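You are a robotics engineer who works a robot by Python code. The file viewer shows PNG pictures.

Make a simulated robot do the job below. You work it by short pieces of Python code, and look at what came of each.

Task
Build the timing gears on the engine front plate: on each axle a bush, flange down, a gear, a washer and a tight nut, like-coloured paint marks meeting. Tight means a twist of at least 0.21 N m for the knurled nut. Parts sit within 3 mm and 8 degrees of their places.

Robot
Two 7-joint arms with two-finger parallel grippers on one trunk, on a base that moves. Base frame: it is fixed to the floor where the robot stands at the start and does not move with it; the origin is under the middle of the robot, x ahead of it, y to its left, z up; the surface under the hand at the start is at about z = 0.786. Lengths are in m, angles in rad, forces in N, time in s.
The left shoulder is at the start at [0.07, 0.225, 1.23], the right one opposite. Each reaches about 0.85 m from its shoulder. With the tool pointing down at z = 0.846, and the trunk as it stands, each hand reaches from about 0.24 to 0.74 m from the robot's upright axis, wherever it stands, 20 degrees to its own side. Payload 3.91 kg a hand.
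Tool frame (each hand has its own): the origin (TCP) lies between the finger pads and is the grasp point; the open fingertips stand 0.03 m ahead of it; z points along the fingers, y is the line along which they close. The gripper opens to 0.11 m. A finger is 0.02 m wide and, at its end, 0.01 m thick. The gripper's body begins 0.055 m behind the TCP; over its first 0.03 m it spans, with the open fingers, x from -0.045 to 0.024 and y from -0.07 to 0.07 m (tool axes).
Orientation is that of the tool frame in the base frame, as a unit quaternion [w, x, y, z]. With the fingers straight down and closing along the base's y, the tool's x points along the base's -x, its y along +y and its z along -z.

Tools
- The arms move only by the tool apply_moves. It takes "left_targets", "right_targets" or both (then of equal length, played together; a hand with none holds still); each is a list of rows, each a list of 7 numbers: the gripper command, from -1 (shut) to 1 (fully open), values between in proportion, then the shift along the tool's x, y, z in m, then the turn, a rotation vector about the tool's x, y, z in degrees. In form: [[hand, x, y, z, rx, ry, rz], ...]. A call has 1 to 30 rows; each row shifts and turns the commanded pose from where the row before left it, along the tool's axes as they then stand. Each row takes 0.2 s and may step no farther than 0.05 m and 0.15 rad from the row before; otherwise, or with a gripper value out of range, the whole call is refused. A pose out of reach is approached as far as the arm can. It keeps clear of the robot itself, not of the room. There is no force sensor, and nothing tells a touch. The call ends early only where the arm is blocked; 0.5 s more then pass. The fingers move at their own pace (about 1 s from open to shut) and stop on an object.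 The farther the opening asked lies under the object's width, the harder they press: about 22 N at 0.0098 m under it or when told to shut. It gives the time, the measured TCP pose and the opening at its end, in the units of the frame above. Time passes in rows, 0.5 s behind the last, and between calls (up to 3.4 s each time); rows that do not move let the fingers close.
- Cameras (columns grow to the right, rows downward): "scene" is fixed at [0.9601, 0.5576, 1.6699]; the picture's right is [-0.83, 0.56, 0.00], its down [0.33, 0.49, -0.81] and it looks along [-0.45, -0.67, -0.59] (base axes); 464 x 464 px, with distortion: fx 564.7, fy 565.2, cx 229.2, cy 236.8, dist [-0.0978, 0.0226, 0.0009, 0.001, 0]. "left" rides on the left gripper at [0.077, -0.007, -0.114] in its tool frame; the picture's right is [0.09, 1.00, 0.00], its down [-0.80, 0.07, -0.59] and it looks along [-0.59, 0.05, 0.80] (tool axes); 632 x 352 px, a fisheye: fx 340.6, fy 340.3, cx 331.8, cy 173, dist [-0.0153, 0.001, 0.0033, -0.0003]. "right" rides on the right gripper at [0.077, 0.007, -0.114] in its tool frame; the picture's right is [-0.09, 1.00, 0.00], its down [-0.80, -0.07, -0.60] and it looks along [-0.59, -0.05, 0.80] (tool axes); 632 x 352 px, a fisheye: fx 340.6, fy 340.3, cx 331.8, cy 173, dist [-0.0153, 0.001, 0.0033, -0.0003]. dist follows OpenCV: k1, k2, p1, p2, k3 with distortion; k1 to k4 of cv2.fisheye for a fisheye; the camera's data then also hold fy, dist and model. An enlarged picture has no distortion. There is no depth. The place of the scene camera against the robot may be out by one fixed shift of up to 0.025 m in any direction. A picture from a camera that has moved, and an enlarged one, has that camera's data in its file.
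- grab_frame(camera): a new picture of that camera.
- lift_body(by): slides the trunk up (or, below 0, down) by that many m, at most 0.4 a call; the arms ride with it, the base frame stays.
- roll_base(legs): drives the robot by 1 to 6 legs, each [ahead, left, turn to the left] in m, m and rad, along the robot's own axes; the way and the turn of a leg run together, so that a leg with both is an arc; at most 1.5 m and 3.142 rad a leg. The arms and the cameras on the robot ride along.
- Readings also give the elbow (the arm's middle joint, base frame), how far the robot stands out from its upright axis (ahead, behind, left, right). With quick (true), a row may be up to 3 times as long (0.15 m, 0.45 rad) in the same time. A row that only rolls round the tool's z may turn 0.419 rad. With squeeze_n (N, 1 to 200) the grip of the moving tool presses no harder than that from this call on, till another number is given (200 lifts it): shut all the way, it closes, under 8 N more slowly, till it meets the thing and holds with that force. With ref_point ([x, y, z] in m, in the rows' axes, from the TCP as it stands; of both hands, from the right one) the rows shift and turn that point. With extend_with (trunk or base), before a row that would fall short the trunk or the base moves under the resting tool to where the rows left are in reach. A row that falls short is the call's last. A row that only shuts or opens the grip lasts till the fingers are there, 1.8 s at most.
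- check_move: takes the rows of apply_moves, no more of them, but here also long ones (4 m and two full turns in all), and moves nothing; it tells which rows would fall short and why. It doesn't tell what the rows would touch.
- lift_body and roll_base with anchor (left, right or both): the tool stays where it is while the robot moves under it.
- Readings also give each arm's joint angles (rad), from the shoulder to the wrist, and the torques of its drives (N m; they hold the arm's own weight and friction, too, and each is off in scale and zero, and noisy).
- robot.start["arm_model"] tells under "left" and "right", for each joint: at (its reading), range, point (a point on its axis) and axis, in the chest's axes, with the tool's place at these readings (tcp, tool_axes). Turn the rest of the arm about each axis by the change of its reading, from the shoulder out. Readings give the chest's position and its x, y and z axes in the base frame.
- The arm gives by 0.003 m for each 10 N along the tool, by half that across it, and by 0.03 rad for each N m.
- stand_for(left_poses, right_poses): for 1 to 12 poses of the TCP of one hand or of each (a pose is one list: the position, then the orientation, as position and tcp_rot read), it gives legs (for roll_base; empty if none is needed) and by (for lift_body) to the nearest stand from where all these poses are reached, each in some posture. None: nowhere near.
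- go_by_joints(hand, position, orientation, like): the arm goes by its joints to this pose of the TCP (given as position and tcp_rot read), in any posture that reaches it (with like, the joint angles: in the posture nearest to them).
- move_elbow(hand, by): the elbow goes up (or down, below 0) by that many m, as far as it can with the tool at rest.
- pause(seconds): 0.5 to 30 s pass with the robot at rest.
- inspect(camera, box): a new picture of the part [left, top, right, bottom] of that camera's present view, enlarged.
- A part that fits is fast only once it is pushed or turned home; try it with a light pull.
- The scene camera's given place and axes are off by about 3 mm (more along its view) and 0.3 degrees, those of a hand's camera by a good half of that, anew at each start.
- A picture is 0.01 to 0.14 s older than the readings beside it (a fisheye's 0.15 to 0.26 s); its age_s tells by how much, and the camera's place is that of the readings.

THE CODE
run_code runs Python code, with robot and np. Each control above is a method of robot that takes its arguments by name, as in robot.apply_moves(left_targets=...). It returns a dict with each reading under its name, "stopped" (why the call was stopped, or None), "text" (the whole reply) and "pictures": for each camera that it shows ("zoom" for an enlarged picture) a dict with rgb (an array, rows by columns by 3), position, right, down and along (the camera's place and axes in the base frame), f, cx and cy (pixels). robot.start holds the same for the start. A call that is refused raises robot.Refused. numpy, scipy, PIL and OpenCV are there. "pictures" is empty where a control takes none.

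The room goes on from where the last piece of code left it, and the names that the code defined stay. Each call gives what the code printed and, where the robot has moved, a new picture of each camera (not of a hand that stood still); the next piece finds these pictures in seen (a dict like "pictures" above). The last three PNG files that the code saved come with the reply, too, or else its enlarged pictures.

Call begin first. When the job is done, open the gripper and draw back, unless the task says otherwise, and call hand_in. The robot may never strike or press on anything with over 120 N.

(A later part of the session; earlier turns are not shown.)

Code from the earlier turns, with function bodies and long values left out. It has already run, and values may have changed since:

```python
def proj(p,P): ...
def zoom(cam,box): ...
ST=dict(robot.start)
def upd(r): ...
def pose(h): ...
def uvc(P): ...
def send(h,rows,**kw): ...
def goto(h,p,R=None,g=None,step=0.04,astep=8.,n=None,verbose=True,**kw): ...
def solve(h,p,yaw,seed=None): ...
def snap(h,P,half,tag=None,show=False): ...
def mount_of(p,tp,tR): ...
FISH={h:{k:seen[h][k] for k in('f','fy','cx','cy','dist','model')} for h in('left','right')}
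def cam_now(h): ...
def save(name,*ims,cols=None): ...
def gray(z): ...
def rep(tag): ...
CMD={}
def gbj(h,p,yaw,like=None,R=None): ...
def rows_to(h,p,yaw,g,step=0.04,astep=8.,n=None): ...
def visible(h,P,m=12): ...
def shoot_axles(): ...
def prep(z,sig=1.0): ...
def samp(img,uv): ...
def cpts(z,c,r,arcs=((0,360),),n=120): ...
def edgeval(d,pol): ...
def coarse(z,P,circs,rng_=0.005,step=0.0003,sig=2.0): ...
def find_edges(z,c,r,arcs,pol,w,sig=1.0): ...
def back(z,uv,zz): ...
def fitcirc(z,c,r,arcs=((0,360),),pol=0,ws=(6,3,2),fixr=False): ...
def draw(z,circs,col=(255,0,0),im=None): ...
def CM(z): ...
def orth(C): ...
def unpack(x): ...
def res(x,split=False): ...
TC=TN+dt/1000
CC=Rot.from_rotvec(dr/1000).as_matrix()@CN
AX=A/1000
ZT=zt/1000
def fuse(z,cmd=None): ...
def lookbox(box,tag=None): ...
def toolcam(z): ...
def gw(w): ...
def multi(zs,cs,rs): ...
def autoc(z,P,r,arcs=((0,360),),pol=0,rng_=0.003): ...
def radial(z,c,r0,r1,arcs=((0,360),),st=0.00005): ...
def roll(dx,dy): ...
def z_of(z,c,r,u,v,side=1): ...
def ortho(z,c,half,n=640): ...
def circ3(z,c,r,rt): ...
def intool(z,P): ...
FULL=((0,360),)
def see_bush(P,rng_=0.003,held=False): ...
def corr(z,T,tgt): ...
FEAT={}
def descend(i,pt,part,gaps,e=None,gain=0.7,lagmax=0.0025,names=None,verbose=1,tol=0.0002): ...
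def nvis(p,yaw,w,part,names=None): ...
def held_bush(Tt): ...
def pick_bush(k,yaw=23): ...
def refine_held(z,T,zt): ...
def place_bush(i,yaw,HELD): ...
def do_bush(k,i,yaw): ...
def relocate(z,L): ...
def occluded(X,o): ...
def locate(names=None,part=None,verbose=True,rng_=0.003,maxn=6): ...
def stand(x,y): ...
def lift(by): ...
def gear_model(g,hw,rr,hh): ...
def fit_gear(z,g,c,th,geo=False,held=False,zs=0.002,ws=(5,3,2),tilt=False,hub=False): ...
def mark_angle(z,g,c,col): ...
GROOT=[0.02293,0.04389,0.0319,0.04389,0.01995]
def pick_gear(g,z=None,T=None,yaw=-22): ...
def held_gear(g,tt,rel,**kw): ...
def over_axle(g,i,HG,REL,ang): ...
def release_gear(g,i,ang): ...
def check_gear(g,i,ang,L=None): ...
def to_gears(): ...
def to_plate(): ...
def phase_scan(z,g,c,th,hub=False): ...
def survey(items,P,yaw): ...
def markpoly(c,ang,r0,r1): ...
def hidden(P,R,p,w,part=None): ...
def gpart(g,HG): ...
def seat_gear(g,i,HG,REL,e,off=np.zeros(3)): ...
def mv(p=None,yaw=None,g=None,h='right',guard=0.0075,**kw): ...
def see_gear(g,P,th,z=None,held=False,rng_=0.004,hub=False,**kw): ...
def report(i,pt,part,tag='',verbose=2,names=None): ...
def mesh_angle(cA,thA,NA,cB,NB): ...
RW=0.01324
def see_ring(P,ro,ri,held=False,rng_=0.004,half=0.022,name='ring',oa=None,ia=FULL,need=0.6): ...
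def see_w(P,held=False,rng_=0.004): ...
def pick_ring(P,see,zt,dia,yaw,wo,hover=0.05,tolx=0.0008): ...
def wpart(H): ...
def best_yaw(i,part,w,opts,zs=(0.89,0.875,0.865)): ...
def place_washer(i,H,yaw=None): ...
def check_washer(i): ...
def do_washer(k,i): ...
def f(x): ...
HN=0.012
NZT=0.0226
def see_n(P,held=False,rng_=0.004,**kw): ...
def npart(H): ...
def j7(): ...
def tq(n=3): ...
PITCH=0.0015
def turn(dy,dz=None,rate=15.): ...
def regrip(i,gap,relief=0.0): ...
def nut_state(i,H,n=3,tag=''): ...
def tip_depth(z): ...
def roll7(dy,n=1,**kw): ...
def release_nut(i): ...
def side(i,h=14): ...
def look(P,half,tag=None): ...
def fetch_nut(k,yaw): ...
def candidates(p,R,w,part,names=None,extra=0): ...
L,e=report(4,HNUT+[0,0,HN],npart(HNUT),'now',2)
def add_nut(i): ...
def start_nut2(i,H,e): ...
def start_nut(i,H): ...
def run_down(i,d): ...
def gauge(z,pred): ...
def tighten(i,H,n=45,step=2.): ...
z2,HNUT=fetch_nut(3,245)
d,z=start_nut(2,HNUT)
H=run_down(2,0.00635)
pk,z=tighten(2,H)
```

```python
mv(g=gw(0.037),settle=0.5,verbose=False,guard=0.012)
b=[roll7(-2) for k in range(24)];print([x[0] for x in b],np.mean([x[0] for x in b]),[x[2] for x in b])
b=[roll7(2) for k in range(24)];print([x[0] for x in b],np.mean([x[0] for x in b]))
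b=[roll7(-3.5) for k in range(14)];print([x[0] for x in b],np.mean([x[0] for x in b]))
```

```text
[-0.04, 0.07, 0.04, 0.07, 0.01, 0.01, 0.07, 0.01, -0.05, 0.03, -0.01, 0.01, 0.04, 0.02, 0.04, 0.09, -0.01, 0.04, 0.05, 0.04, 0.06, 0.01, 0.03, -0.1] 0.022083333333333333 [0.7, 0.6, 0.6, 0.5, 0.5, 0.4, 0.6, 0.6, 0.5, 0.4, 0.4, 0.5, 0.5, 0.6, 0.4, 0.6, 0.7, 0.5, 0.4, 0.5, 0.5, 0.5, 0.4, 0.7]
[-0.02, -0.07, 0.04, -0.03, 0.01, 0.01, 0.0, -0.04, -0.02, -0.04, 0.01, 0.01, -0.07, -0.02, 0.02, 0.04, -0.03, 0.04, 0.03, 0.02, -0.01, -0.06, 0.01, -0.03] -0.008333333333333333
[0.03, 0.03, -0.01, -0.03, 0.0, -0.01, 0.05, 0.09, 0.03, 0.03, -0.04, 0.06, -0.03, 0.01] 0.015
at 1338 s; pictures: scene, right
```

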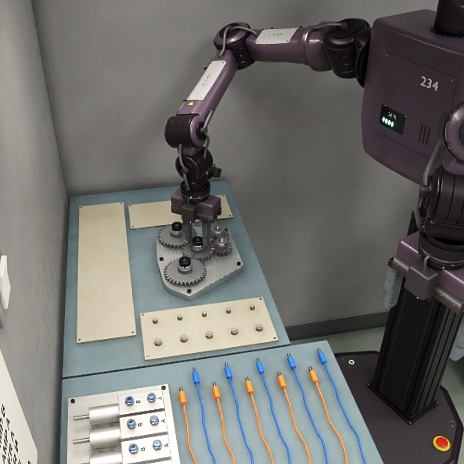

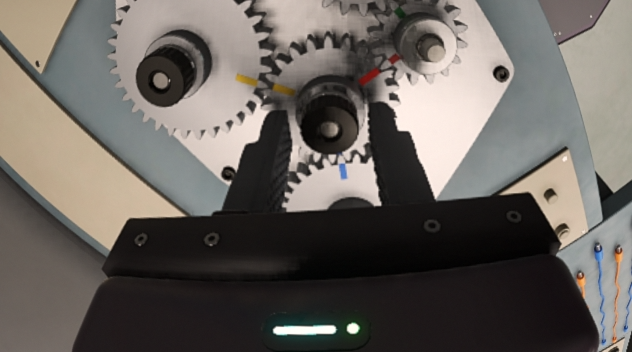

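```python
za=release_nut(2);add_nut(2)
z2,HNUT=fetch_nut(4,-38)
d,z=start_nut(0,HNUT)
H=run_down(0,0.00635)
pk,z=tighten(0,H);print('peak (mean of 3)',pk)
if pk>=0.27:
    zb=release_nut(0);add_nut(0);save('a.png',za['ov'],z['ov'],zb['ov'])
else: save('a.png',za['ov'],z['ov'])
```

```text
feats ['t1', 'n3', 's1'] of 3 res [-0.03 -0.08  0.07  0.05 -0.03  0.02] x [-0.66  0.06  0.03  0.02 -0.02 -5.81]
  nut [ 0.4147 -0.3925  0.8481] tool mm [-0.77  0.49 52.13] r 12.71 6.13 q 1.00 1.00 dc [-0.    0.01]
 nut top relative to axle tip [0.27 0.1  1.05] tip depth 1.65
  nut [ 0.2476 -0.5899  0.7976] tool mm [ 1.44 -0.78 52.21] r 12.75 6.17 q 1.00 0.89 dc [ 0. -0.]
  nut [ 0.2486 -0.59    0.7978] tool mm [-0.74 -0.13 24.45] r 12.77 6.19 q 0.96 0.93 dc [ 0.01 -0.  ]
  nut [ 0.2481 -0.5902  0.7974] tool mm [-0.64 -0.1  23.6 ] r 12.70 6.16 q 0.96 0.95 dc [-0. -0.]
  nut [ 0.2484 -0.5906  0.7975] tool mm [-0.6  -0.03 22.84] r 12.76 6.18 q 0.96 0.95 dc [ 0.01 -0.  ]
  nut [ 0.2475 -0.5903  0.7977] tool mm [ 0.6  -0.02 22.84] r 12.76 6.18 q 0.96 0.95 dc [-0. -0.]
  nut [ 0.2475 -0.5903  0.7976] tool mm [ 0.54  0.02 22.91] r 12.73 6.17 q 0.96 0.93 dc [-0.  0.]
  nut [ 0.2474 -0.5903  0.7975] tool mm [ 0.54  0.04 22.93] r 12.74 6.17 q 0.97 0.95 dc [0.01 0.  ]
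right cmd [ 0.248  -0.5904  0.8197] yaw -38.0 err mm [ 0.2 -0.4 -0.1] rot [-0.03  0.25  0.08] w 0.0252 t 1356.5
  nut [ 0.2476 -0.5905  0.7975] tool mm [ 0.47  0.23 21.93] r 12.75 6.15 q 1.00 0.91 dc [ 0.04 -0.04]
  nut [ 0.2483 -0.5924  0.8807] tool mm [-0.51  0.14 23.67] r 12.88 6.22 q 1.00 0.98 dc [ 0.02 -0.02]
held [-0.09  0.18 22.93] [-0.09  0.18 22.93]
elbow [ 0.2393 -0.4985  1.355 ]
  nut [ 0.3391 -0.4164  0.871 ] tool mm [-0.17  0.17 23.12] r 12.80 6.20 q 1.00 0.89 dc [-0.01  0.04]
start part - axle tip mm [-0.11 -0.79 11.89] | true-cmd [-0.09 -0.7  -0.11] n 5 rms 0.04 tilt [-2.7  0.7 -2.1] 1364.7
gap 7.0 part - axle tip mm [-0.69  0.02  7.6 ] | true-cmd [-0.67 -0.37  0.49] n 5 rms 0.05 tilt [-2.6  0.7 -2.1] 1365.9
gap 4.0 part - axle tip mm [-0.54 -0.65  3.85] | true-cmd [-0.94 -1.04  0.34] n 5 rms 0.05 tilt [-2.6  0.4 -2.2] 1366.9
gap 1.5 part - axle tip mm [-0.11  0.35  0.93] | true-cmd [-0.83 -0.42 -0.23] n 5 rms 0.04 tilt [-2.8  0.6 -2.2] 1367.9
gap -1.0 part - axle tip mm [ 0.03  0.55 -0.89] | true-cmd [-0.69 -0.1  -0.11] n 5 rms 0.05 tilt [-2.1  0.6 -2.1] 1368.9
gap -3.0 part - axle tip mm [ 0.16  0.01 -1.86] | true-cmd [-0.52 -0.35  1.03] n 5 rms 0.05 tilt [-4.4  1.8 -2.3] 1370.0
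push part - axle tip mm [-0.01 -0.65 -5.5 ] | true-cmd [-0.68 -1.01  1.64] n 5 rms 0.05 tilt [-4.1  1.9 -2.2] 1371.3
   lag 0.60 [ 6.7   7.5   5.86  2.36  0.36  0.13 -0.01]
  nut [ 0.3393 -0.4167  0.8536] tool mm [ 0.43  0.24 21.92] r 12.74 6.15 q 1.00 0.93 dc [-0.   -0.04]
  nut [ 0.3394 -0.4167  0.8519] tool mm [-0.03  0.24 22.39] r 12.76 6.17 q 1.00 0.89 dc [ 0.   -0.02]
stroke yaw -48 gap mm [ 0.31 -0.51 -7.17] true-cmd [-0.39 -1.16  1.32] n 3 twist -0.09 j7 2.841 w 0.0252 t 1381.7
tip depth 7.70 -> 6.40
  nut [ 0.3387 -0.4165  0.8524] tool mm [ 0.01 -0.67 23.89] r 12.66 6.13 q 0.97 0.94 dc [-0.   -0.02]
  nut [ 0.3397 -0.4167  0.8527] tool mm [ 0.35 -0.42 22.86] r 12.68 6.14 q 0.96 0.93 dc [-0.01 -0.02]
  nut [ 0.3395 -0.4171  0.8527] tool mm [-0.69  0.12 22.4 ] r 12.68 6.14 q 0.96 0.94 dc [-0.   -0.01]
  nut [ 0.3389 -0.4167  0.8529] tool mm [-0.1   0.65 22.47] r 12.70 6.15 q 0.96 0.94 dc [ 0.   -0.02]
tip depth 6.35 (seen 6.40), 1121 deg left
  nut [ 0.3388 -0.4164  0.852 ] tool mm [ 0.16  0.28 22.26] r 12.70 6.13 q 1.00 0.92 dc [ 0.02 -0.02]
   after stroke 5.05 (seen 5.05)
  nut [ 0.3387 -0.4169  0.851 ] tool mm [-0.47  0.47 23.92] r 12.65 6.11 q 0.96 0.94 dc [ 0.01 -0.03]
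  nut [ 0.3394 -0.4169  0.8514] tool mm [ 0.23  1.02 23.09] r 12.69 6.13 q 0.96 0.92 dc [ 0.01 -0.03]
  nut [ 0.3393 -0.4173  0.8511] tool mm [-0.76  0.12 22.48] r 12.65 6.12 q 0.97 0.95 dc [ 0.   -0.03]
  nut [ 0.3389 -0.4164  0.8513] tool mm [ 0.09  0.75 23.37] r 12.67 6.13 q 0.96 0.92 dc [ 0.   -0.01]
tip depth 5.00 (seen 5.00), 797 deg left
  nut [ 0.3401 -0.4175  0.8488] tool mm [-0.98  0.21 24.26] r 12.87 6.22 q 0.97 0.90 dc [ 0.01 -0.03]
   after stroke 3.55 (seen 3.55)
  nut [ 0.3392 -0.4174  0.8502] tool mm [ 0.48  0.54 23.9 ] r 12.71 6.15 q 0.93 0.93 dc [ 0.   -0.03]
  nut [ 0.3396 -0.4169  0.8501] tool mm [ 0.11  0.2  23.28] r 12.70 6.15 q 0.97 0.93 dc [ 0.01 -0.02]
tip depth 3.55 (seen 3.55), 449 deg left
  nut [ 0.3394 -0.417   0.8491] tool mm [ 0.59  0.28 23.26] r 12.71 6.14 q 1.00 0.87 dc [ 0.03 -0.04]
   after stroke 2.20 (seen 2.20)
  nut [ 0.3396 -0.4168  0.849 ] tool mm [ 0.04 -0.18 24.77] r 12.73 6.16 q 0.97 0.88 dc [-0.   -0.03]
  nut [ 0.3397 -0.4171  0.8481] tool mm [-0.1   1.02 24.22] r 12.64 6.11 q 0.99 0.92 dc [-0.   -0.04]
  nut [ 0.3394 -0.4172  0.849 ] tool mm [ 0.27  0.1  22.4 ] r 12.72 6.16 q 0.97 0.93 dc [ 0.01 -0.02]
tip depth 2.15 (seen 2.15), 113 deg left
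twist [0.14, 0.17, 0.18, 0.17, 0.2, 0.17, 0.23, 0.27, 0.18, 0.17, 0.25, 0.24, 0.16, 0.22, 0.19, 0.15, 0.19, 0.12, 0.07, 0.1, 0.07, -0.01, 0.18, 0.26, 0.17, 0.29, 0.25, 0.29, 0.33, 0.26, 0.3, 0.32, 0.32, 0.25, 0.2, 0.29, 0.36, 0.23, 0.29, 0.24, 0.22, 0.16, 0.16, 0.18, 0.12, 0.15, 0.1, 0.06, 0.15, 0.16, 0.11]
width [25.6, 25.6, 25.6, 25.6, 25.6, 25.6, 25.6, 25.6, 25.6, 25.8, 25.8, 25.9, 26.2, 26.1, 26.1, 26.1, 26.1, 26.3, 25.8, 25.6, 25.5, 25.3, 25.3, 25.3, 25.3, 25.3, 25.3, 25.3, 25.3, 25.3, 25.3, 25.3, 25.3, 25.3, 25.3, 25.3, 25.5, 25.6, 25.8, 25.8, 25.9, 26.3, 26.3, 26.3, 26.3, 25.9, 26.1, 25.6, 25.5, 25.6, 25.6]
dt [0.4, 0.4, 0.4, 0.5, 0.5, 0.5, 0.4, 0.5, 0.5, 0.4, 0.5, 0.4, 0.4, 0.5, 0.4, 0.5, 0.5, 0.4, 0.5, 0.4, 0.5, 0.9, 0.5, 0.4, 0.4, 0.5, 0.6, 0.4, 0.5, 0.5, 0.5, 0.5, 0.4, 0.6, 1.0, 0.5, 0.4, 0.6, 0.4, 0.5, 0.4, 0.4, 0.4, 0.5, 0.4, 0.5, 0.4, 0.6, 0.5, 0.6, 0.8]
  nut [ 0.3388 -0.4164  0.8477] tool mm [-0.76  0.29 23.35] r 12.79 6.17 q 0.97 0.93 dc [-0.01  0.04]
tip depth 1.65 j7 0.356
peak (mean of 3) 0.31333333333333335
  feats ['t1', 's0', 'n3', 's3'] of 4 res [ 0.04 -0.03 -0.06  0.02  0.08 -0.01 -0.06  0.03] x [ 0.4  -0.2  -0.13  0.09 -1.36 -0.59]
  nut [ 0.3388 -0.4165  0.8484] tool mm [-1.22  0.74 51.7 ] r 12.73 6.14 q 1.00 1.00 dc [0.   0.01]
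 nut top relative to axle tip [0.04 0.2  1.2 ] tip depth 1.60
at 1481 s; pictures: scene, right, a.png
```

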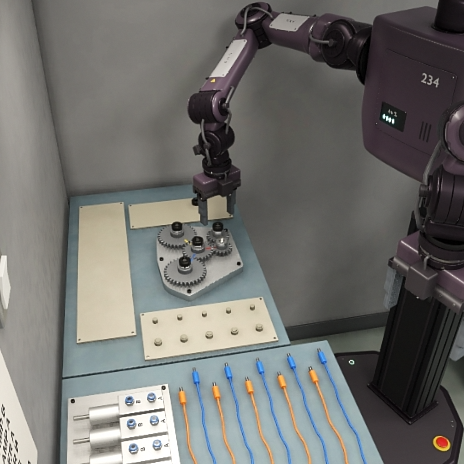

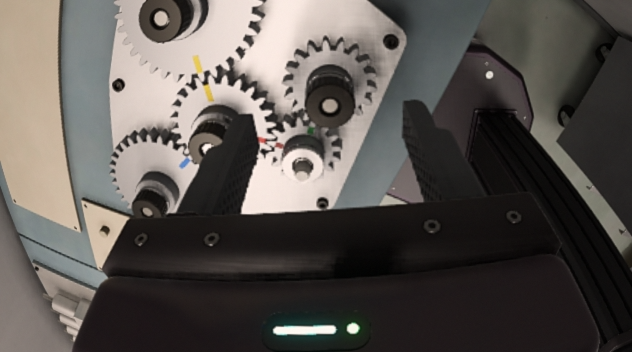

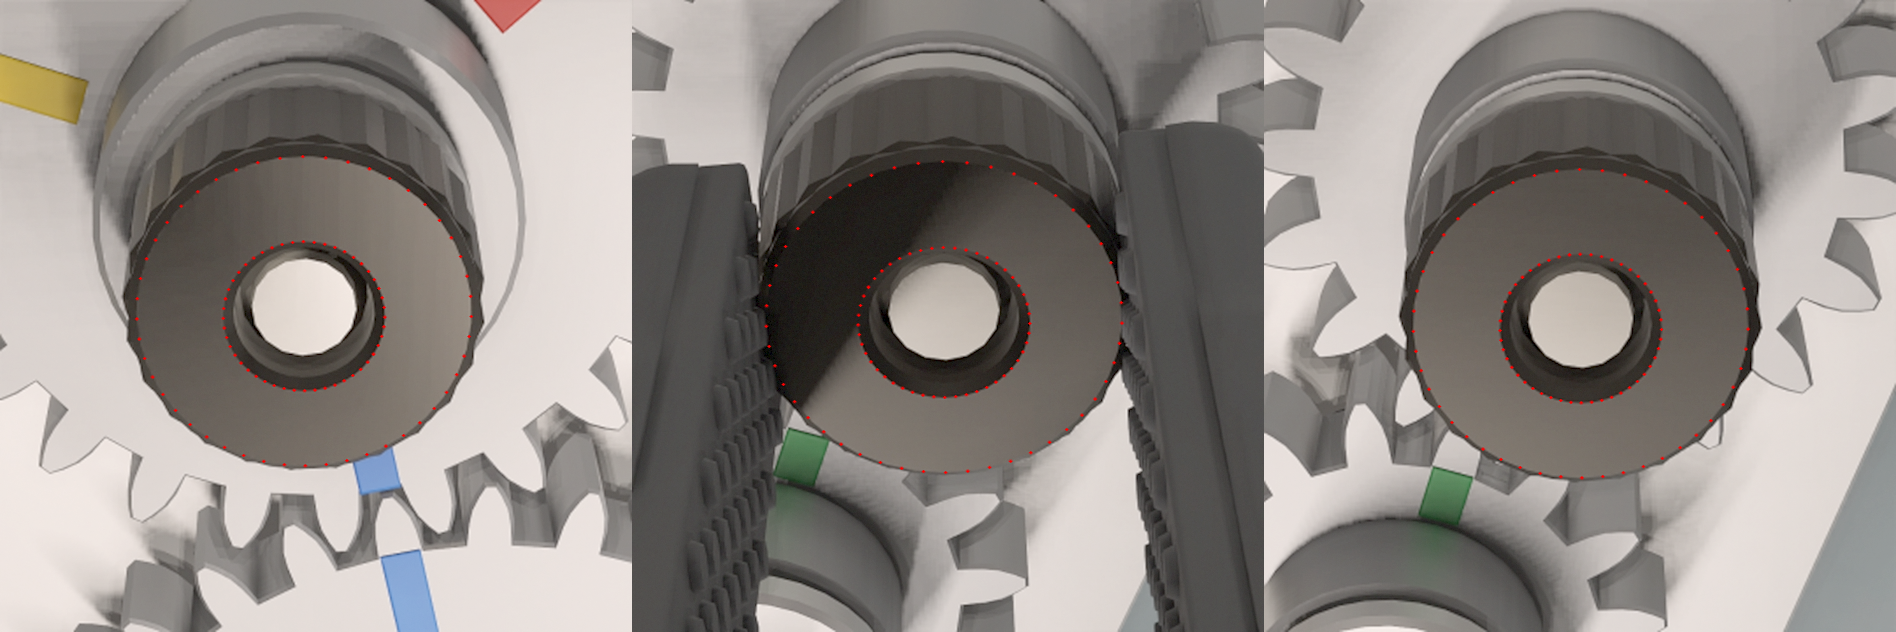

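```python
z2,HNUT=fetch_nut(2,-22)
d,z=start_nut(1,HNUT)
H=run_down(1,0.00635)
pk,z=tighten(1,H,n=70);print('peak (mean of 3)',pk)
if pk>=0.27:
    zb=release_nut(1);add_nut(1);save('a.png',z2['ov'],z['ov'],zb['ov'])
else: save('a.png',z2['ov'],z['ov'])
```

```text
nut [ 0.2834 -0.6163  0.7971] tool mm [ 1.77  1.33 52.98] r 12.72 6.16 q 1.00 0.89 dc [-0.01 -0.  ]
  nut [ 0.2841 -0.617   0.7974] tool mm [-1.59 -1.52 23.23] r 12.78 6.19 q 1.00 0.82 dc [-0.01  0.01]
  nut [ 0.2836 -0.6169  0.7972] tool mm [-0.02 -0.55 23.15] r 12.72 6.16 q 1.00 0.87 dc [-0.01  0.  ]
  nut [ 0.2836 -0.6169  0.7973] tool mm [ 0.05 -0.37 22.97] r 12.76 6.18 q 0.99 0.85 dc [-0.01  0.01]
  nut [ 0.2837 -0.6164  0.7974] tool mm [-0.06  0.79 23.09] r 12.75 6.18 q 0.99 0.82 dc [-0.01 -0.  ]
right cmd [ 0.2839 -0.6168  0.8202] yaw -22.0 err mm [-0.9 -1.1 -0.6] rot [0.16 0.2  0.21] w 0.026 t 1496.7
  nut [ 0.2836 -0.6173  0.7974] tool mm [-0.41  0.26 22.91] r 12.78 6.19 q 0.93 0.89 dc [-0.01 -0.01]
  nut [ 0.2845 -0.6176  0.8808] tool mm [-0.85  0.22 23.66] r 12.86 6.21 q 0.97 0.87 dc [ 0.   -0.01]
held [-0.51  0.25 23.09] [-0.53  0.25 23.09]
elbow [ 0.3015 -0.472   1.387 ]
  nut [ 0.3592 -0.3697  0.8704] tool mm [-0.77  0.22 23.62] r 12.85 6.22 q 1.00 0.87 dc [-0.01  0.02]
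start part - axle tip mm [ 0.63 -0.09 12.27] | true-cmd [0.67 0.01 0.27] n 3 rms 0.07 tilt [-2.9  0.9 -4.8] 1506.9
gap 7.0 part - axle tip mm [-0.6  -0.72  7.19] | true-cmd [-0.19 -0.61  0.46] n 3 rms 0.05 tilt [-2.9  0.9 -4.9] 1508.1
gap 4.0 part - axle tip mm [0.15 0.35 3.59] | true-cmd [ 0.21 -0.04  0.06] n 2 rms 0.05 tilt [-1.2  1.2 -5.8] 1509.3
gap 1.5 part - axle tip mm [0.13 0.25 1.46] | true-cmd [0.21 0.08 0.02] n 2 rms 0.06 tilt [-1.7  1.8 -5.8] 1510.4
gap -1.0 part - axle tip mm [ 0.29  0.5  -0.4 ] | true-cmd [0.36 0.32 0.62] n 2 rms 0.05 tilt [-1.2  1.6 -4.6] 1511.3
gap -3.0 part - axle tip mm [-0.07 -0.08 -3.1 ] | true-cmd [ 0.   -0.04  0.52] n 2 rms 0.05 tilt [-1.7  1.6 -5. ] 1512.3
push part - axle tip mm [ 0.35 -0.47 -5.79] | true-cmd [ 0.46 -0.42  0.82] n 2 rms 0.04 tilt [-2.   2.7 -4.6] 1513.5
   lag 0.31 [7.71 8.5  5.76 3.45 0.2  0.1  0.01]
  nut [ 0.3594 -0.3709  0.8533] tool mm [-0.97  0.17 23.77] r 12.85 6.21 q 1.00 0.92 dc [ 0.   -0.04]
  nut [ 0.3585 -0.3696  0.8527] tool mm [-0.14  0.3  22.29] r 12.74 6.15 q 1.00 0.92 dc [ 0.02 -0.04]
stroke yaw -42 gap mm [ 0.2  -0.37 -6.36] true-cmd [ 0.14 -0.74  1.61] n 2 twist -0.07 j7 2.819 w 0.026 t 1524.0
tip depth 7.70 -> 6.35
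  nut [ 0.3588 -0.37    0.8533] tool mm [-0.65  0.6  24.27] r 12.75 6.16 q 0.95 0.96 dc [ 0.   -0.02]
  nut [ 0.3587 -0.3698  0.8527] tool mm [ 0.4   0.49 23.47] r 12.68 6.14 q 0.96 0.95 dc [ 0.01 -0.03]
  nut [ 0.3585 -0.3704  0.8521] tool mm [ 0.02  0.25 23.02] r 12.63 6.11 q 0.97 0.94 dc [ 0.01 -0.02]
tip depth 6.35 (seen 6.40), 1121 deg left
  nut [ 0.3589 -0.3695  0.8519] tool mm [ 0.12  0.29 22.61] r 12.70 6.14 q 1.00 0.93 dc [ 0.02 -0.02]
   after stroke 4.95 (seen 4.95)
  nut [ 0.3583 -0.3707  0.8507] tool mm [-0.33  0.03 24.19] r 12.63 6.11 q 0.97 0.97 dc [ 0.01 -0.02]
  nut [ 0.3594 -0.3697  0.8519] tool mm [-0.03  0.57 23.67] r 12.74 6.17 q 0.96 0.95 dc [-0.   -0.01]
  nut [ 0.3587 -0.3701  0.8521] tool mm [-0.36  0.4  23.01] r 12.76 6.18 q 0.96 0.95 dc [-0.   -0.03]
tip depth 5.00 (seen 5.00), 797 deg left
  nut [ 0.3591 -0.3704  0.8505] tool mm [-0.06  0.2  23.68] r 12.74 6.17 q 0.97 0.90 dc [-0.   -0.03]
   after stroke 3.55 (seen 3.55)
  nut [ 0.3585 -0.37    0.8507] tool mm [ 0.18  0.35 23.1 ] r 12.75 6.18 q 0.97 0.96 dc [ 0.01 -0.02]
tip depth 3.60 (seen 3.60), 461 deg left
  nut [ 0.3577 -0.3691  0.8496] tool mm [ 0.08  0.29 23.03] r 12.68 6.14 q 0.97 0.88 dc [ 0.02 -0.04]
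   after stroke 2.25 (seen 2.25)
  nut [ 0.3584 -0.3702  0.8481] tool mm [-0.48 -0.48 25.68] r 12.63 6.12 q 0.97 0.93 dc [ 0.   -0.01]
  nut [ 0.3589 -0.3701  0.8482] tool mm [-0.22  0.1  23.98] r 12.64 6.12 q 0.99 0.93 dc [-0.   -0.03]
  nut [ 0.3585 -0.3706  0.8484] tool mm [ 1.02  0.04 22.91] r 12.66 6.14 q 0.97 0.94 dc [-0.   -0.02]
  nut [ 0.3584 -0.3704  0.8482] tool mm [-0.19  0.46 22.45] r 12.64 6.12 q 0.99 0.93 dc [ 0.   -0.02]
tip depth 2.25 (seen 2.25), 137 deg left
twist [0.16, 0.2, 0.22, 0.17, 0.21, 0.2, 0.23, 0.18, 0.23, 0.26, 0.16, 0.22, 0.2, 0.18, 0.17, 0.12, 0.15, 0.1, 0.12, 0.06, 0.17, 0.22, 0.24, 0.25, 0.23, 0.27, 0.34, 0.3, 0.31, 0.35, 0.34, 0.21, 0.33, 0.29, 0.35, 0.29, 0.25, 0.29, 0.26, 0.16, 0.14, 0.2, 0.17, 0.12, 0.08, 0.09, 0.02, 0.07, 0.15, 0.24, 0.25, 0.29, 0.29, 0.26, 0.19, 0.27, 0.23, 0.19, 0.15, 0.1, 0.1, -0.04, 0.18, -0.01, 0.12, 0.2, 0.29, 0.34, 0.24, 0.22, 0.27, 0.24]
width [25.8, 25.8, 25.8, 25.8, 25.8, 25.8, 25.8, 25.8, 25.8, 25.9, 25.9, 25.8, 26.1, 26.1, 26.1, 26.1, 26.1, 25.9, 25.8, 25.7, 25.7, 25.6, 25.6, 25.6, 25.6, 25.6, 25.6, 25.6, 25.6, 25.6, 25.6, 25.6, 25.6, 25.6, 25.6, 25.4, 25.9, 26.0, 26.0, 26.0, 26.3, 26.3, 26.3, 25.9, 26.0, 26.0, 25.4, 25.4, 25.4, 25.4, 25.4, 25.8, 25.9, 25.9, 26.0, 26.2, 26.2, 26.2, 25.9, 26.1, 26.0, 25.8, 25.7, 25.3, 25.6, 25.4, 25.4, 25.7, 25.7, 25.6, 25.7, 25.8]
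dt [0.4, 0.5, 0.4, 0.4, 0.5, 0.4, 0.5, 0.4, 0.4, 0.5, 0.8, 0.4, 0.4, 0.5, 0.6, 0.4, 0.4, 0.5, 0.5, 0.4, 0.4, 0.5, 0.7, 0.6, 0.6, 0.4, 0.6, 0.5, 0.5, 0.4, 0.5, 0.7, 0.4, 0.6, 0.4, 0.5, 0.4, 0.4, 0.5, 0.9, 0.5, 0.5, 0.4, 0.5, 0.6, 0.4, 0.5, 0.5, 0.3, 0.7, 0.4, 0.4, 0.4, 0.5, 0.4, 0.5, 0.5, 0.5, 0.9, 0.5, 0.4, 0.4, 0.5, 0.5, 0.5, 0.5, 0.5, 0.5, 0.6, 0.4, 0.5, 0.5]
  nut [ 0.3585 -0.3695  0.8476] tool mm [ 0.28  0.24 23.01] r 12.74 6.16 q 0.95 0.98 dc [0.02 0.02]
tip depth 1.65 j7 1.515
peak (mean of 3) 0.3333333333333333
  feats ['n0', 'n3', 's4'] of 3 res [-0.01 -0.04  0.08 -0.07 -0.07  0.13] x [ 0.08 -0.42  0.34 -2.21 -0.28  0.43]
  nut [ 0.359  -0.3692  0.8479] tool mm [ 0.27  0.68 51.99] r 12.70 6.12 q 1.00 1.00 dc [0.01 0.01]
 nut top relative to axle tip [0.15 0.11 1.1 ] tip depth 1.60
at 1631 s; pictures: scene, right, a.png
```

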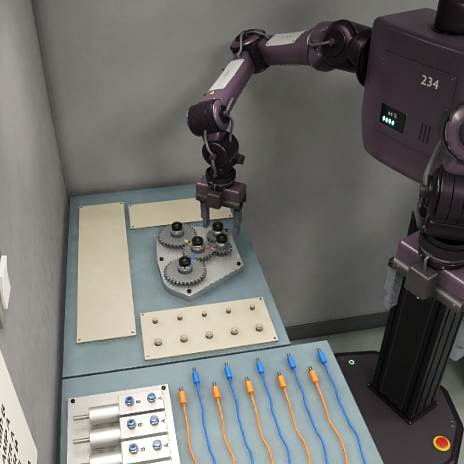

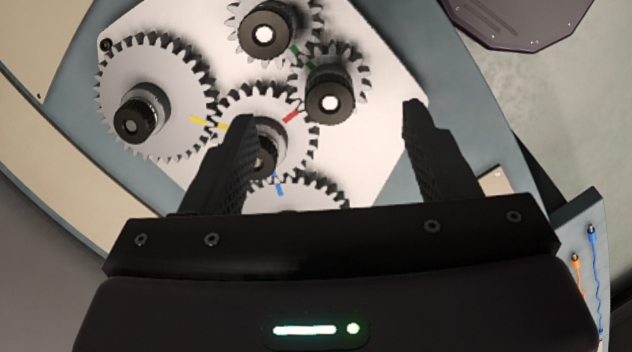

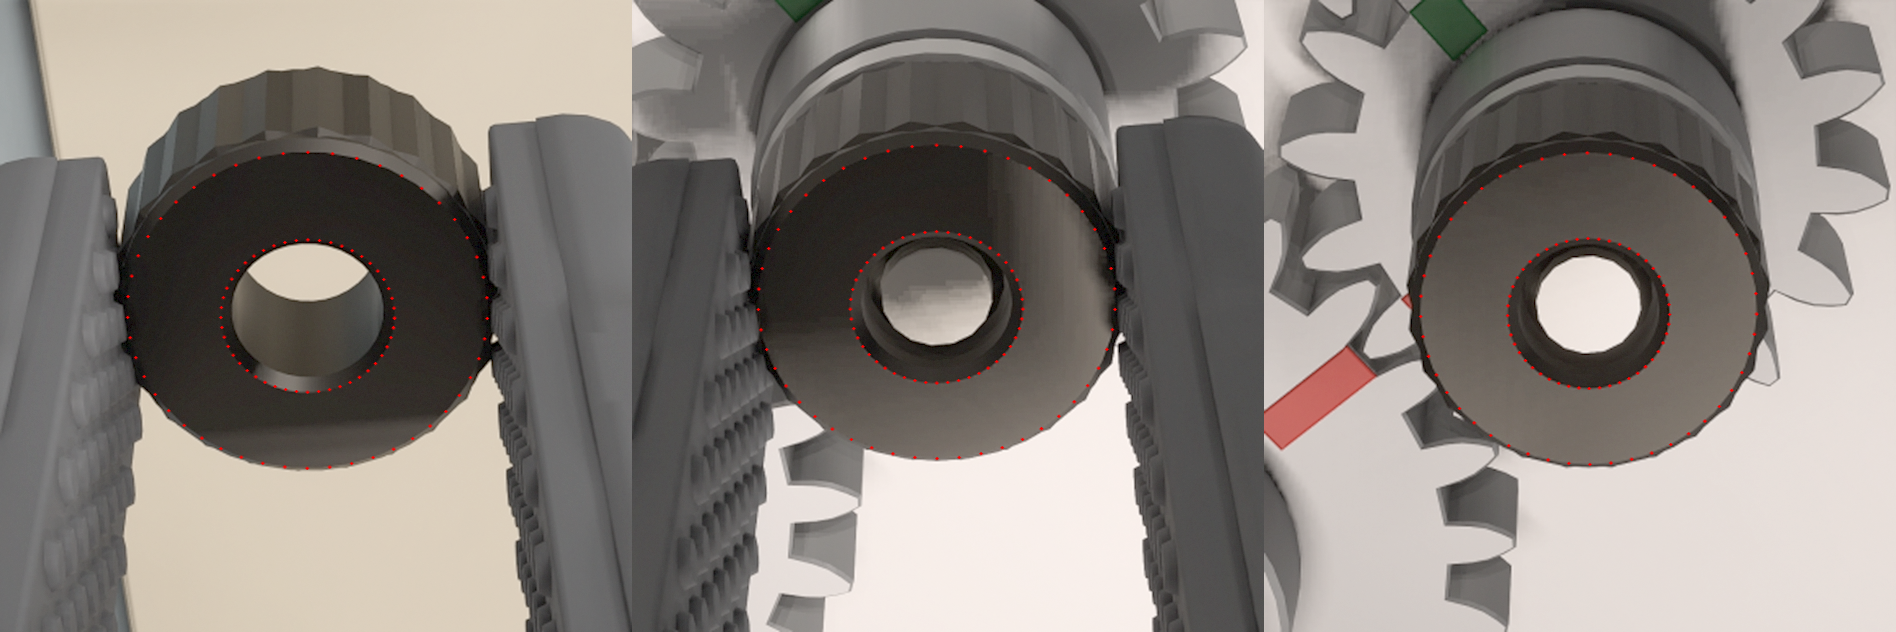

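```python
def recheck(i):
    mv([*CMD['right'][0][:2],0.90],verbose=False);mv([*AX[i],0.90],200,g=gw(0.038),settle=0.5,verbose=False)
    P=np.array([*AX[i],0.8484]);z,T=see_n(P);assert np.linalg.norm(T-P)<0.004
    p=corr(z,T,[0,0.00025,NZT+0.002]);mv([p[0],p[1],0.888],verbose=False);mv(p,step=0.008,settle=0.5,verbose=False)
    for it in range(5):
        z,T=see_n(P,rng_=0.003);t=intool(z,T)
        if (abs(t[0])<0.0006 and abs(t[1]-0.00025)<0.0006 and abs(t[2]-NZT)<0.0008) or it==4: break
        p=corr(z,T,[0,0.00025,NZT]);mv(CMD['right'][0]+0.6*(p-CMD['right'][0]),settle=0.5,verbose=False)
    assert np.abs(t-[0,0,NZT]).max()<0.0016
    mv(g=-1,settle=0.5,verbose=False);assert 0.023<ST['right_gripper_width']<0.029
    log=[roll7(-2) for k in range(60)];tw=np.array([x[0] for x in log])
    print('axle',i,'twist',tw.tolist());print('width',[round(x[1]*1000,1) for x in log]);print('peak of 3:',np.convolve(tw,np.ones(3)/3,'valid').max().round(2))
    return release_nut(i)
zs_=[recheck(i) for i in (0,2,4,3)]
save('a.png',*[z['ov'] for z in zs_],cols=2)
```

```text
nut [ 0.3398 -0.4181  0.8476] tool mm [-0.37  0.87 52.81] r 12.85 5.99 q 0.62 0.38 dc [ 0.15 -0.06]
Traceback (most recent call last):
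  File "code82", line 15, in <module>
    zs_=[recheck(i) for i in (0,2,4,3)]
         ~~~~~~~^^^
  File "code82", line 4, in recheck
    P=np.array([*AX[i],0.8484]);z,T=see_n(P);assert np.linalg.norm(T-P)<0.004
                                    ~~~~~^^^
  File "code67", line 23, in see_n
    try: return see_ring(P,RN,RNI,held,rng_,name='nut',oa=((-60,60),) if held else ((-110,110),),need=0.5,**kw)
                ~~~~~~~~^^^^^^^^^^^^^^^^^^^^^^^^^^^^^^^^^^^^^^^^^^^^^^^^^^^^^^^^^^^^^^^^^^^^^^^^^^^^^^^^^^^^^^^
  File "code62", line 14, in see_ring
    if b[3]<need or (a[3]<need and not held) or abs(b[1]/ri-1)>0.025: save('bad.png',z['ov']);raise RuntimeError('bad ring fit')
                                                                                              ^^^^^^^^^^^^^^^^^^^^^^^^^^^^^^^^^^
RuntimeError: bad ring fit
at 1636 s; pictures: scene, right, bad.png
```

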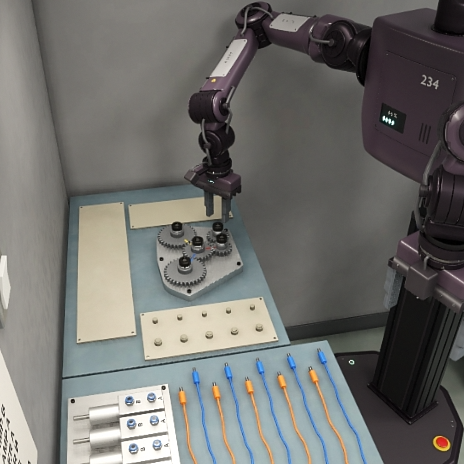

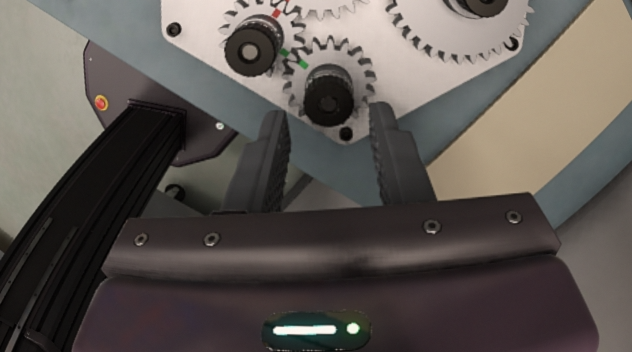

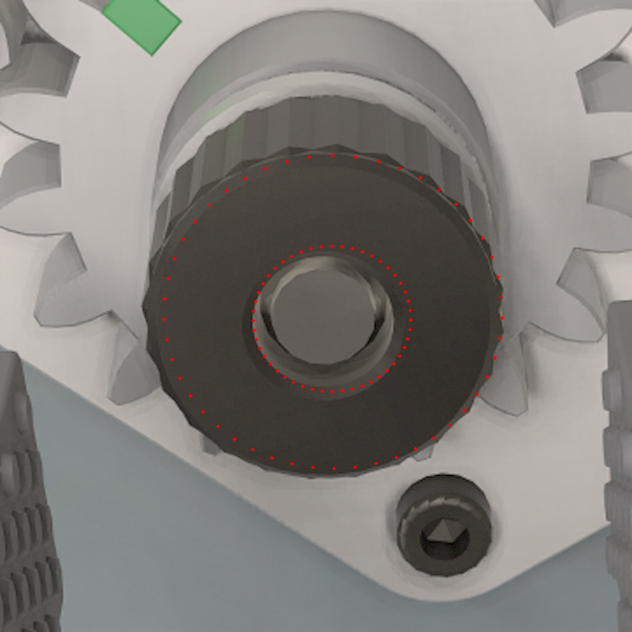

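```python
def recheck(i):
    mv([*CMD['right'][0][:2],0.90],verbose=False);mv([*AX[i],0.90],268,g=gw(0.038),settle=0.5,verbose=False)
    P=np.array([*AX[i],0.8484]);z,T=see_n(P);assert np.linalg.norm(T-P)<0.004
    p=corr(z,T,[0,0.00025,NZT+0.002]);mv([p[0],p[1],0.888],verbose=False);mv(p,step=0.008,settle=0.5,verbose=False)
    for it in range(5):
        z,T=see_n(P,rng_=0.003);t=intool(z,T)
        if (abs(t[0])<0.0006 and abs(t[1]-0.00025)<0.0006 and abs(t[2]-NZT)<0.0008) or it==4: break
        p=corr(z,T,[0,0.00025,NZT]);mv(CMD['right'][0]+0.6*(p-CMD['right'][0]),settle=0.5,verbose=False)
    assert np.abs(t-[0,0,NZT]).max()<0.0016
    mv(g=-1,settle=0.5,verbose=False);assert 0.023<ST['right_gripper_width']<0.029
    log=[roll7(-2) for k in range(60)];tw=np.array([x[0] for x in log])
    print('axle',i,'twist',tw.tolist());print('width',[round(x[1]*1000,1) for x in log]);print('peak of 3:',np.convolve(tw,np.ones(3)/3,'valid').max().round(2))
    return release_nut(i)
zs_=[]
for i in (0,2,4,3): zs_.append(recheck(i))
save('a.png',*[z['ov'] for z in zs_],cols=2)
```

```text
nut [ 0.3397 -0.4171  0.8482] tool mm [ 0.33  0.26 52.14] r 12.73 6.17 q 0.96 0.82 dc [ 0.   -0.01]
  nut [ 0.3392 -0.4173  0.848 ] tool mm [-0.48 -0.58 24.14] r 12.71 6.16 q 0.97 0.93 dc [-0.   -0.01]
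  nut [ 0.3395 -0.417   0.8488] tool mm [ 0.25 -0.27 23.35] r 12.78 6.19 q 0.96 0.93 dc [-0.   -0.02]
axle 0 twist [0.3, 0.19, 0.22, 0.21, 0.2, 0.14, 0.07, 0.1, 0.11, 0.11, 0.04, 0.15, 0.13, 0.26, 0.27, 0.31, 0.21, 0.27, 0.25, 0.22, 0.23, 0.18, 0.15, 0.12, 0.02, 0.07, 0.02, 0.04, 0.18, 0.2, 0.28, 0.32, 0.29, 0.24, 0.27, 0.27, 0.17, 0.21, 0.17, 0.2, 0.15, 0.14, 0.09, 0.04, 0.15, 0.16, 0.17, 0.28, 0.4, 0.28, 0.26, 0.2, 0.22, 0.19, 0.18, 0.18, 0.13, 0.09, 0.15, 0.03]
width [25.7, 25.8, 25.8, 26.1, 26.1, 26.1, 25.8, 25.8, 25.8, 25.7, 25.8, 25.7, 25.5, 25.5, 25.5, 25.9, 26.0, 26.0, 26.0, 26.0, 26.2, 26.2, 26.2, 26.2, 26.0, 25.8, 25.7, 25.6, 25.7, 25.7, 25.7, 25.7, 25.6, 25.7, 25.8, 26.2, 26.1, 26.1, 26.1, 26.1, 25.9, 26.0, 25.9, 25.5, 25.5, 25.6, 25.6, 25.6, 25.6, 25.7, 25.8, 26.1, 26.1, 26.1, 26.1, 26.1, 26.3, 25.8, 25.7, 25.8]
peak of 3: 0.32
  feats ['n0', 'n2', 'n4'] of 3 res [-0.02  0.02  0.01  0.    0.01 -0.02] x [ 1.06  0.2  -0.13  0.1  -0.34  0.83]
  nut [ 0.3382 -0.4169  0.8483] tool mm [-0.54  0.37 52.07] r 12.71 6.15 q 0.90 0.87 dc [ 0.01 -0.  ]
 nut top relative to axle tip [-0.2   0.16  1.04] tip depth 1.70
  nut [ 0.4147 -0.393   0.8477] tool mm [ 0.3  -0.33 52.22] r 12.68 6.16 q 0.90 0.90 dc [-0.    0.01]
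  nut [ 0.4136 -0.3923  0.8485] tool mm [ 0.49 -0.1  23.99] r 12.75 6.18 q 0.93 0.87 dc [-0.01 -0.01]
  nut [ 0.4141 -0.3927  0.8478] tool mm [-1.03  0.16 23.96] r 12.69 6.15 q 0.95 0.88 dc [-0.01 -0.01]
  nut [ 0.4145 -0.3928  0.8479] tool mm [-0.35  0.6  22.87] r 12.69 6.16 q 0.96 0.88 dc [ 0.   -0.01]
axle 2 twist [0.21, 0.31, 0.28, 0.32, 0.33, 0.25, 0.26, 0.22, 0.14, 0.19, 0.02, 0.09, 0.07, 0.08, 0.12, 0.14, 0.17, 0.27, 0.35, 0.15, 0.19, 0.22, 0.23, 0.14, 0.21, 0.17, 0.03, 0.13, 0.12, 0.08, 0.03, 0.11, 0.15, 0.2, 0.29, 0.36, 0.31, 0.22, 0.22, 0.16, 0.17, 0.15, 0.13, 0.14, 0.13, 0.04, 0.05, 0.17, 0.13, 0.18, 0.22, 0.32, 0.27, 0.22, 0.18, 0.21, 0.21, 0.17, 0.19, 0.15]
width [25.4, 25.4, 25.8, 25.9, 25.9, 25.9, 25.9, 26.1, 26.1, 26.1, 26.4, 25.7, 25.7, 25.9, 25.8, 25.8, 25.6, 25.6, 25.3, 25.3, 25.8, 25.9, 26.0, 26.0, 26.0, 26.0, 26.3, 26.3, 25.8, 25.7, 25.7, 25.7, 25.7, 25.3, 25.3, 25.7, 25.8, 25.9, 26.1, 26.1, 26.2, 26.2, 26.2, 25.9, 25.9, 25.5, 25.6, 25.5, 25.5, 25.5, 25.5, 25.5, 25.6, 26.1, 26.2, 25.9, 26.0, 26.0, 26.0, 26.0]
peak of 3: 0.32
  feats ['n1', 'n4'] of 3 res [-0. -0. -0.  0.] x [ 0.8   0.21 -0.05  0.   -0.07 -0.17]
  nut [ 0.413 -0.393  0.848] tool mm [-0.78 -0.71 52.33] r 12.68 6.15 q 0.97 0.86 dc [0.03 0.  ]
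 nut top relative to axle tip [-0.23  0.19  0.89] tip depth 1.70
  nut [ 0.4818 -0.3422  0.8475] tool mm [ 0.6   0.93 52.42] r 12.67 6.15 q 0.92 0.89 dc [-0.01 -0.02]
  nut [ 0.4811 -0.3416  0.8486] tool mm [-0.28 -0.29 23.17] r 12.76 6.19 q 0.96 0.82 dc [-0.02 -0.02]
axle 4 twist [0.2, 0.19, 0.15, 0.14, 0.09, 0.08, 0.13, 0.14, 0.24, 0.27, 0.31, 0.28, 0.28, 0.24, 0.25, 0.16, 0.21, 0.1, 0.14, 0.06, 0.04, 0.01, 0.16, 0.19, 0.23, 0.26, 0.3, 0.26, 0.28, 0.17, 0.22, 0.12, 0.2, 0.13, 0.14, 0.15, 0.05, 0.01, 0.09, 0.17, 0.28, 0.27, 0.33, 0.23, 0.3, 0.24, 0.21, 0.09, 0.09, 0.17, 0.16, 0.12, 0.13, 0.04, 0.0, 0.06, 0.15, 0.1, 0.26, 0.29]
width [26.2, 25.8, 25.8, 25.9, 25.8, 25.3, 25.3, 25.6, 25.6, 25.7, 25.7, 25.8, 25.9, 25.7, 25.7, 26.3, 26.3, 25.9, 25.9, 25.9, 25.8, 25.9, 25.9, 25.9, 25.5, 25.5, 25.8, 25.9, 26.0, 25.9, 25.9, 25.9, 26.2, 26.2, 26.2, 26.2, 25.6, 25.8, 25.7, 25.7, 25.4, 25.4, 26.0, 26.1, 25.9, 26.0, 26.0, 25.8, 25.8, 25.8, 26.0, 26.0, 25.7, 25.7, 25.6, 25.9, 25.6, 25.6, 25.6, 25.9]
peak of 3: 0.29
  feats ['n4', 's2', 'n3'] of 3 res [ 0.   -0.01  0.01  0.01 -0.01 -0.  ] x [-0.36 -0.12 -0.41 -0.02 -0.05  0.35]
  nut [ 0.4804 -0.3418  0.8482] tool mm [-0.18 -1.1  52.01] r 12.70 6.16 q 0.96 0.93 dc [0.01 0.  ]
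 nut top relative to axle tip [-0.29  0.23  0.75] tip depth 1.65
  nut [ 0.4247 -0.4758  0.8479] tool mm [-1.39  0.69 51.77] r 12.70 6.16 q 1.00 0.83 dc [0. 0.]
  nut [ 0.4253 -0.4767  0.848 ] tool mm [ 0.65  0.04 25.43] r 12.70 6.16 q 0.95 0.87 dc [ 0. -0.]
  nut [ 0.4251 -0.4767  0.8479] tool mm [ 0.67 -0.1  23.36] r 12.70 6.16 q 0.97 0.87 dc [-0.   -0.01]
  nut [ 0.4252 -0.4763  0.8482] tool mm [ 0.03  0.59 22.59] r 12.73 6.16 q 0.97 0.89 dc [-0.01 -0.02]
axle 3 twist [0.1, 0.1, 0.08, 0.16, 0.21, 0.22, 0.31, 0.36, 0.24, 0.21, 0.25, 0.24, 0.22, 0.21, 0.11, 0.13, 0.07, 0.09, 0.04, -0.01, 0.15, 0.18, 0.29, 0.34, 0.3, 0.27, 0.26, 0.25, 0.15, 0.18, 0.2, 0.14, 0.13, 0.09, 0.05, 0.03, 0.19, 0.2, 0.29, 0.32, 0.34, 0.17, 0.26, 0.18, 0.24, 0.15, 0.18, 0.13, 0.14, 0.14, 0.04, 0.0, 0.07, 0.17, 0.26, 0.24, 0.27, 0.23, 0.27, 0.17]
width [26.1, 26.0, 25.7, 25.6, 25.8, 25.8, 25.8, 25.5, 25.7, 25.7, 25.8, 25.9, 26.2, 26.2, 26.2, 26.2, 25.8, 26.1, 25.9, 25.6, 25.6, 25.5, 25.7, 25.7, 25.8, 25.8, 25.9, 26.0, 26.2, 26.2, 26.2, 26.5, 26.5, 26.0, 25.9, 25.2, 25.2, 25.6, 25.6, 25.5, 25.5, 25.9, 26.0, 25.7, 25.7, 26.4, 26.4, 26.4, 25.9, 25.8, 25.7, 25.7, 25.7, 25.7, 25.5, 25.5, 25.8, 25.9, 26.1, 26.1]
peak of 3: 0.32
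  feats ['n3', 's4', 's3', 'n4'] of 4 res [-0.06 -0.02  0.13  0.07 -0.06 -0.11  0.    0.06] x [ 0.08 -0.32  0.69 -0.98  0.61 -0.49]
  nut [ 0.4246 -0.4753  0.8476] tool mm [-0.54  0.48 51.64] r 12.64 6.14 q 0.96 0.85 dc [ 0.01 -0.01]
 nut top relative to axle tip [-0.18  0.08  1.18] tip depth 1.65
at 1804 s; pictures: scene, right, a.png
```

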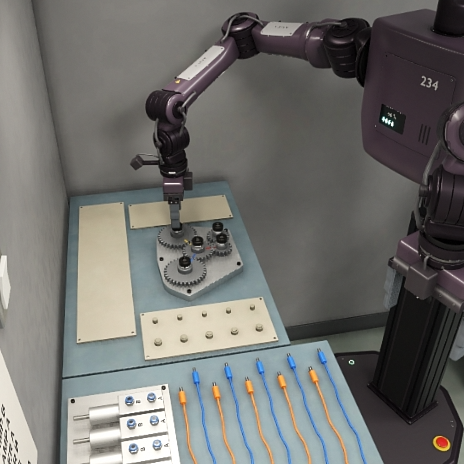

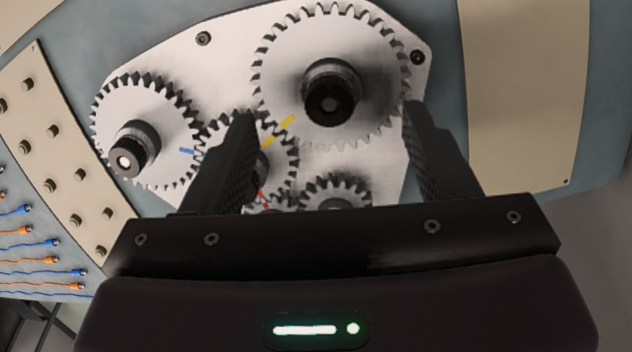

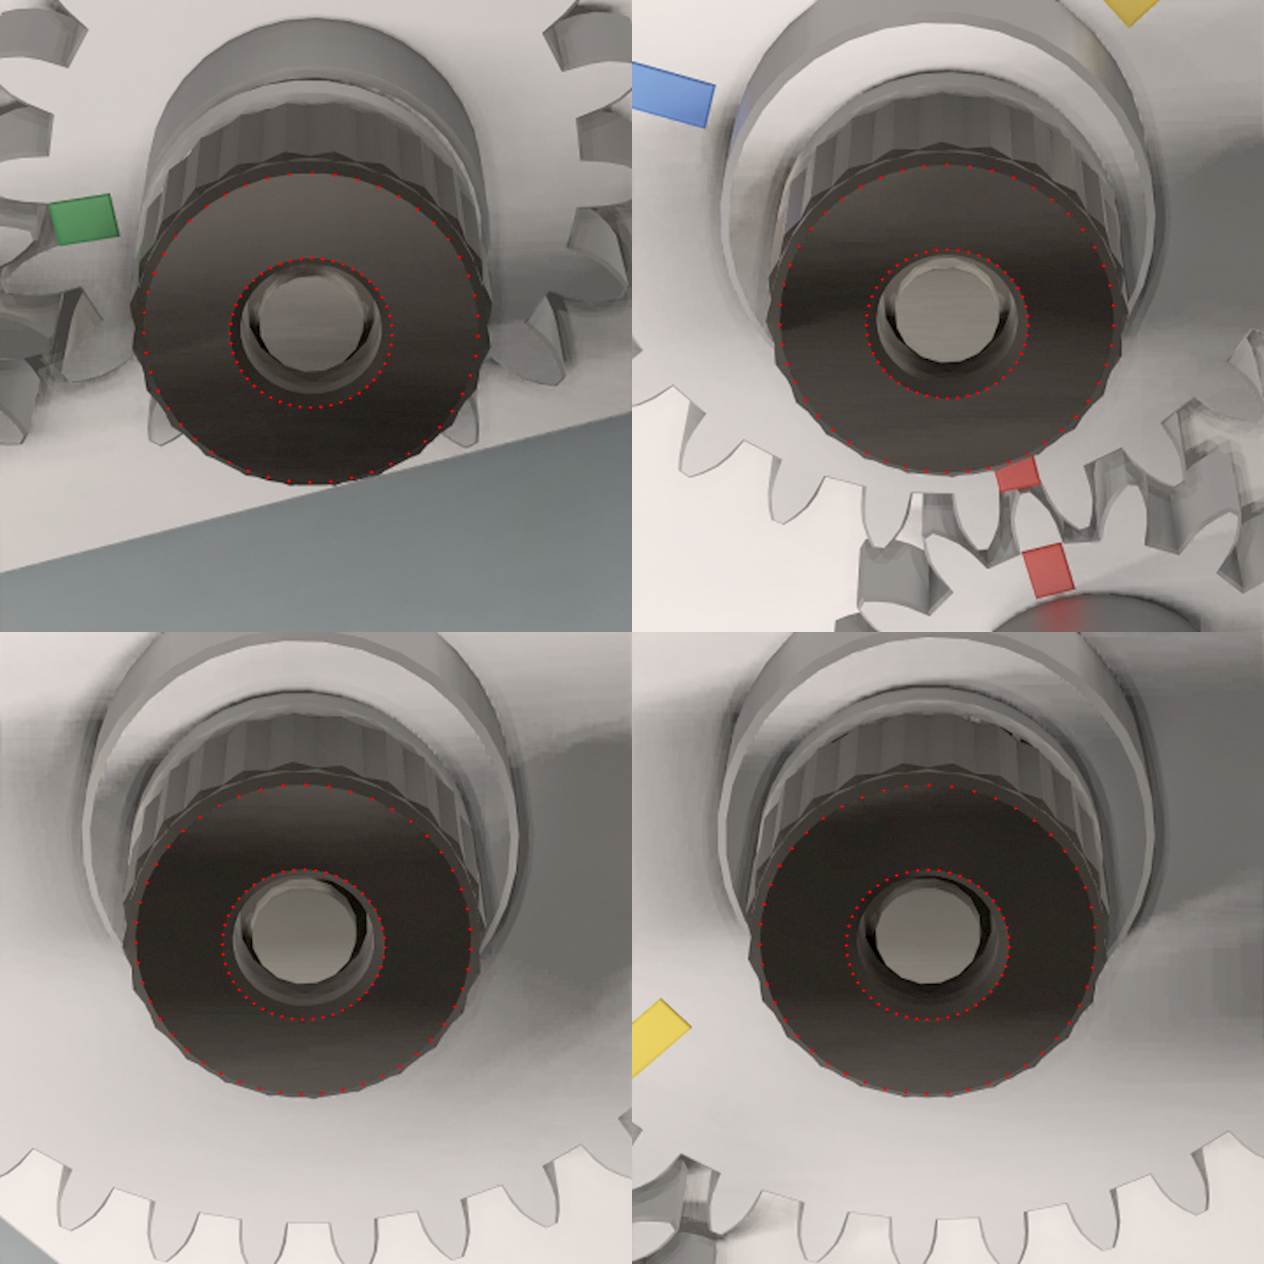

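```python
mv([*CMD['right'][0][:2],0.93],g=1,verbose=False)
mv([0.375,-0.40,0.985],0,settle=0.5,verbose=False)
L=locate(verbose=2)
def mark_angle2(z,g,c,col):
    return mark_angle(z,g,c,col)
for g,i,marks in((2,2,(('red',157.42),('yellow',277.42),('blue',37.41))),(3,3,(('yellow',97.42),)),(1,4,(('blue',217.41),)),(4,1,(('red',337.42),('green',247.4))),(0,0,(('green',67.4),))):
    z=relocate(look([*AX[i],0.818],GROOT[g]+0.012),L)
    for col,nom in marks:
        a=mark_angle(z,g,[*AX[i],0.8305],col);print('axle',i,col,None if a is None else round((a-nom+180)%360-180,1),'deg from nominal')
zo=relocate(look([0.41,-0.405,0.82],0.13),L)
mv([0.47,-0.33,1.03],0,settle=0.5)
zs=zoom('scene',[148,212,252,308])
save('a.png',zo,zs);print(ST['right_gripper_width'],ST['left_gripper_width'])
```

```text
feats ['n1', 'n0', 'n2', 'n3', 'n4', 's1'] of 6 res [-0.02 -0.01 -0.   -0.01 -0.02 -0.02 -0.02  0.03  0.06  0.   -0.   -0.  ] x [ 0.43 -0.1  -0.43 -0.56  0.57  0.6 ]
axle 2 red -1.4 deg from nominal
axle 2 yellow 1.4 deg from nominal
axle 2 blue 0.5 deg from nominal
axle 3 yellow -2.3 deg from nominal
axle 4 blue -0.7 deg from nominal
axle 1 red None deg from nominal
axle 1 green 4.7 deg from nominal
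axle 0 green -4.7 deg from nominal
right cmd [ 0.47 -0.33  1.03] yaw 0.0 err mm [ 0.4 -0.7 -0.7] rot [-0.11  0.23 -0.  ] w 0.1098 t 1811.7
0.1098 0.11
at 1812 s; pictures: scene, right, a.png
```

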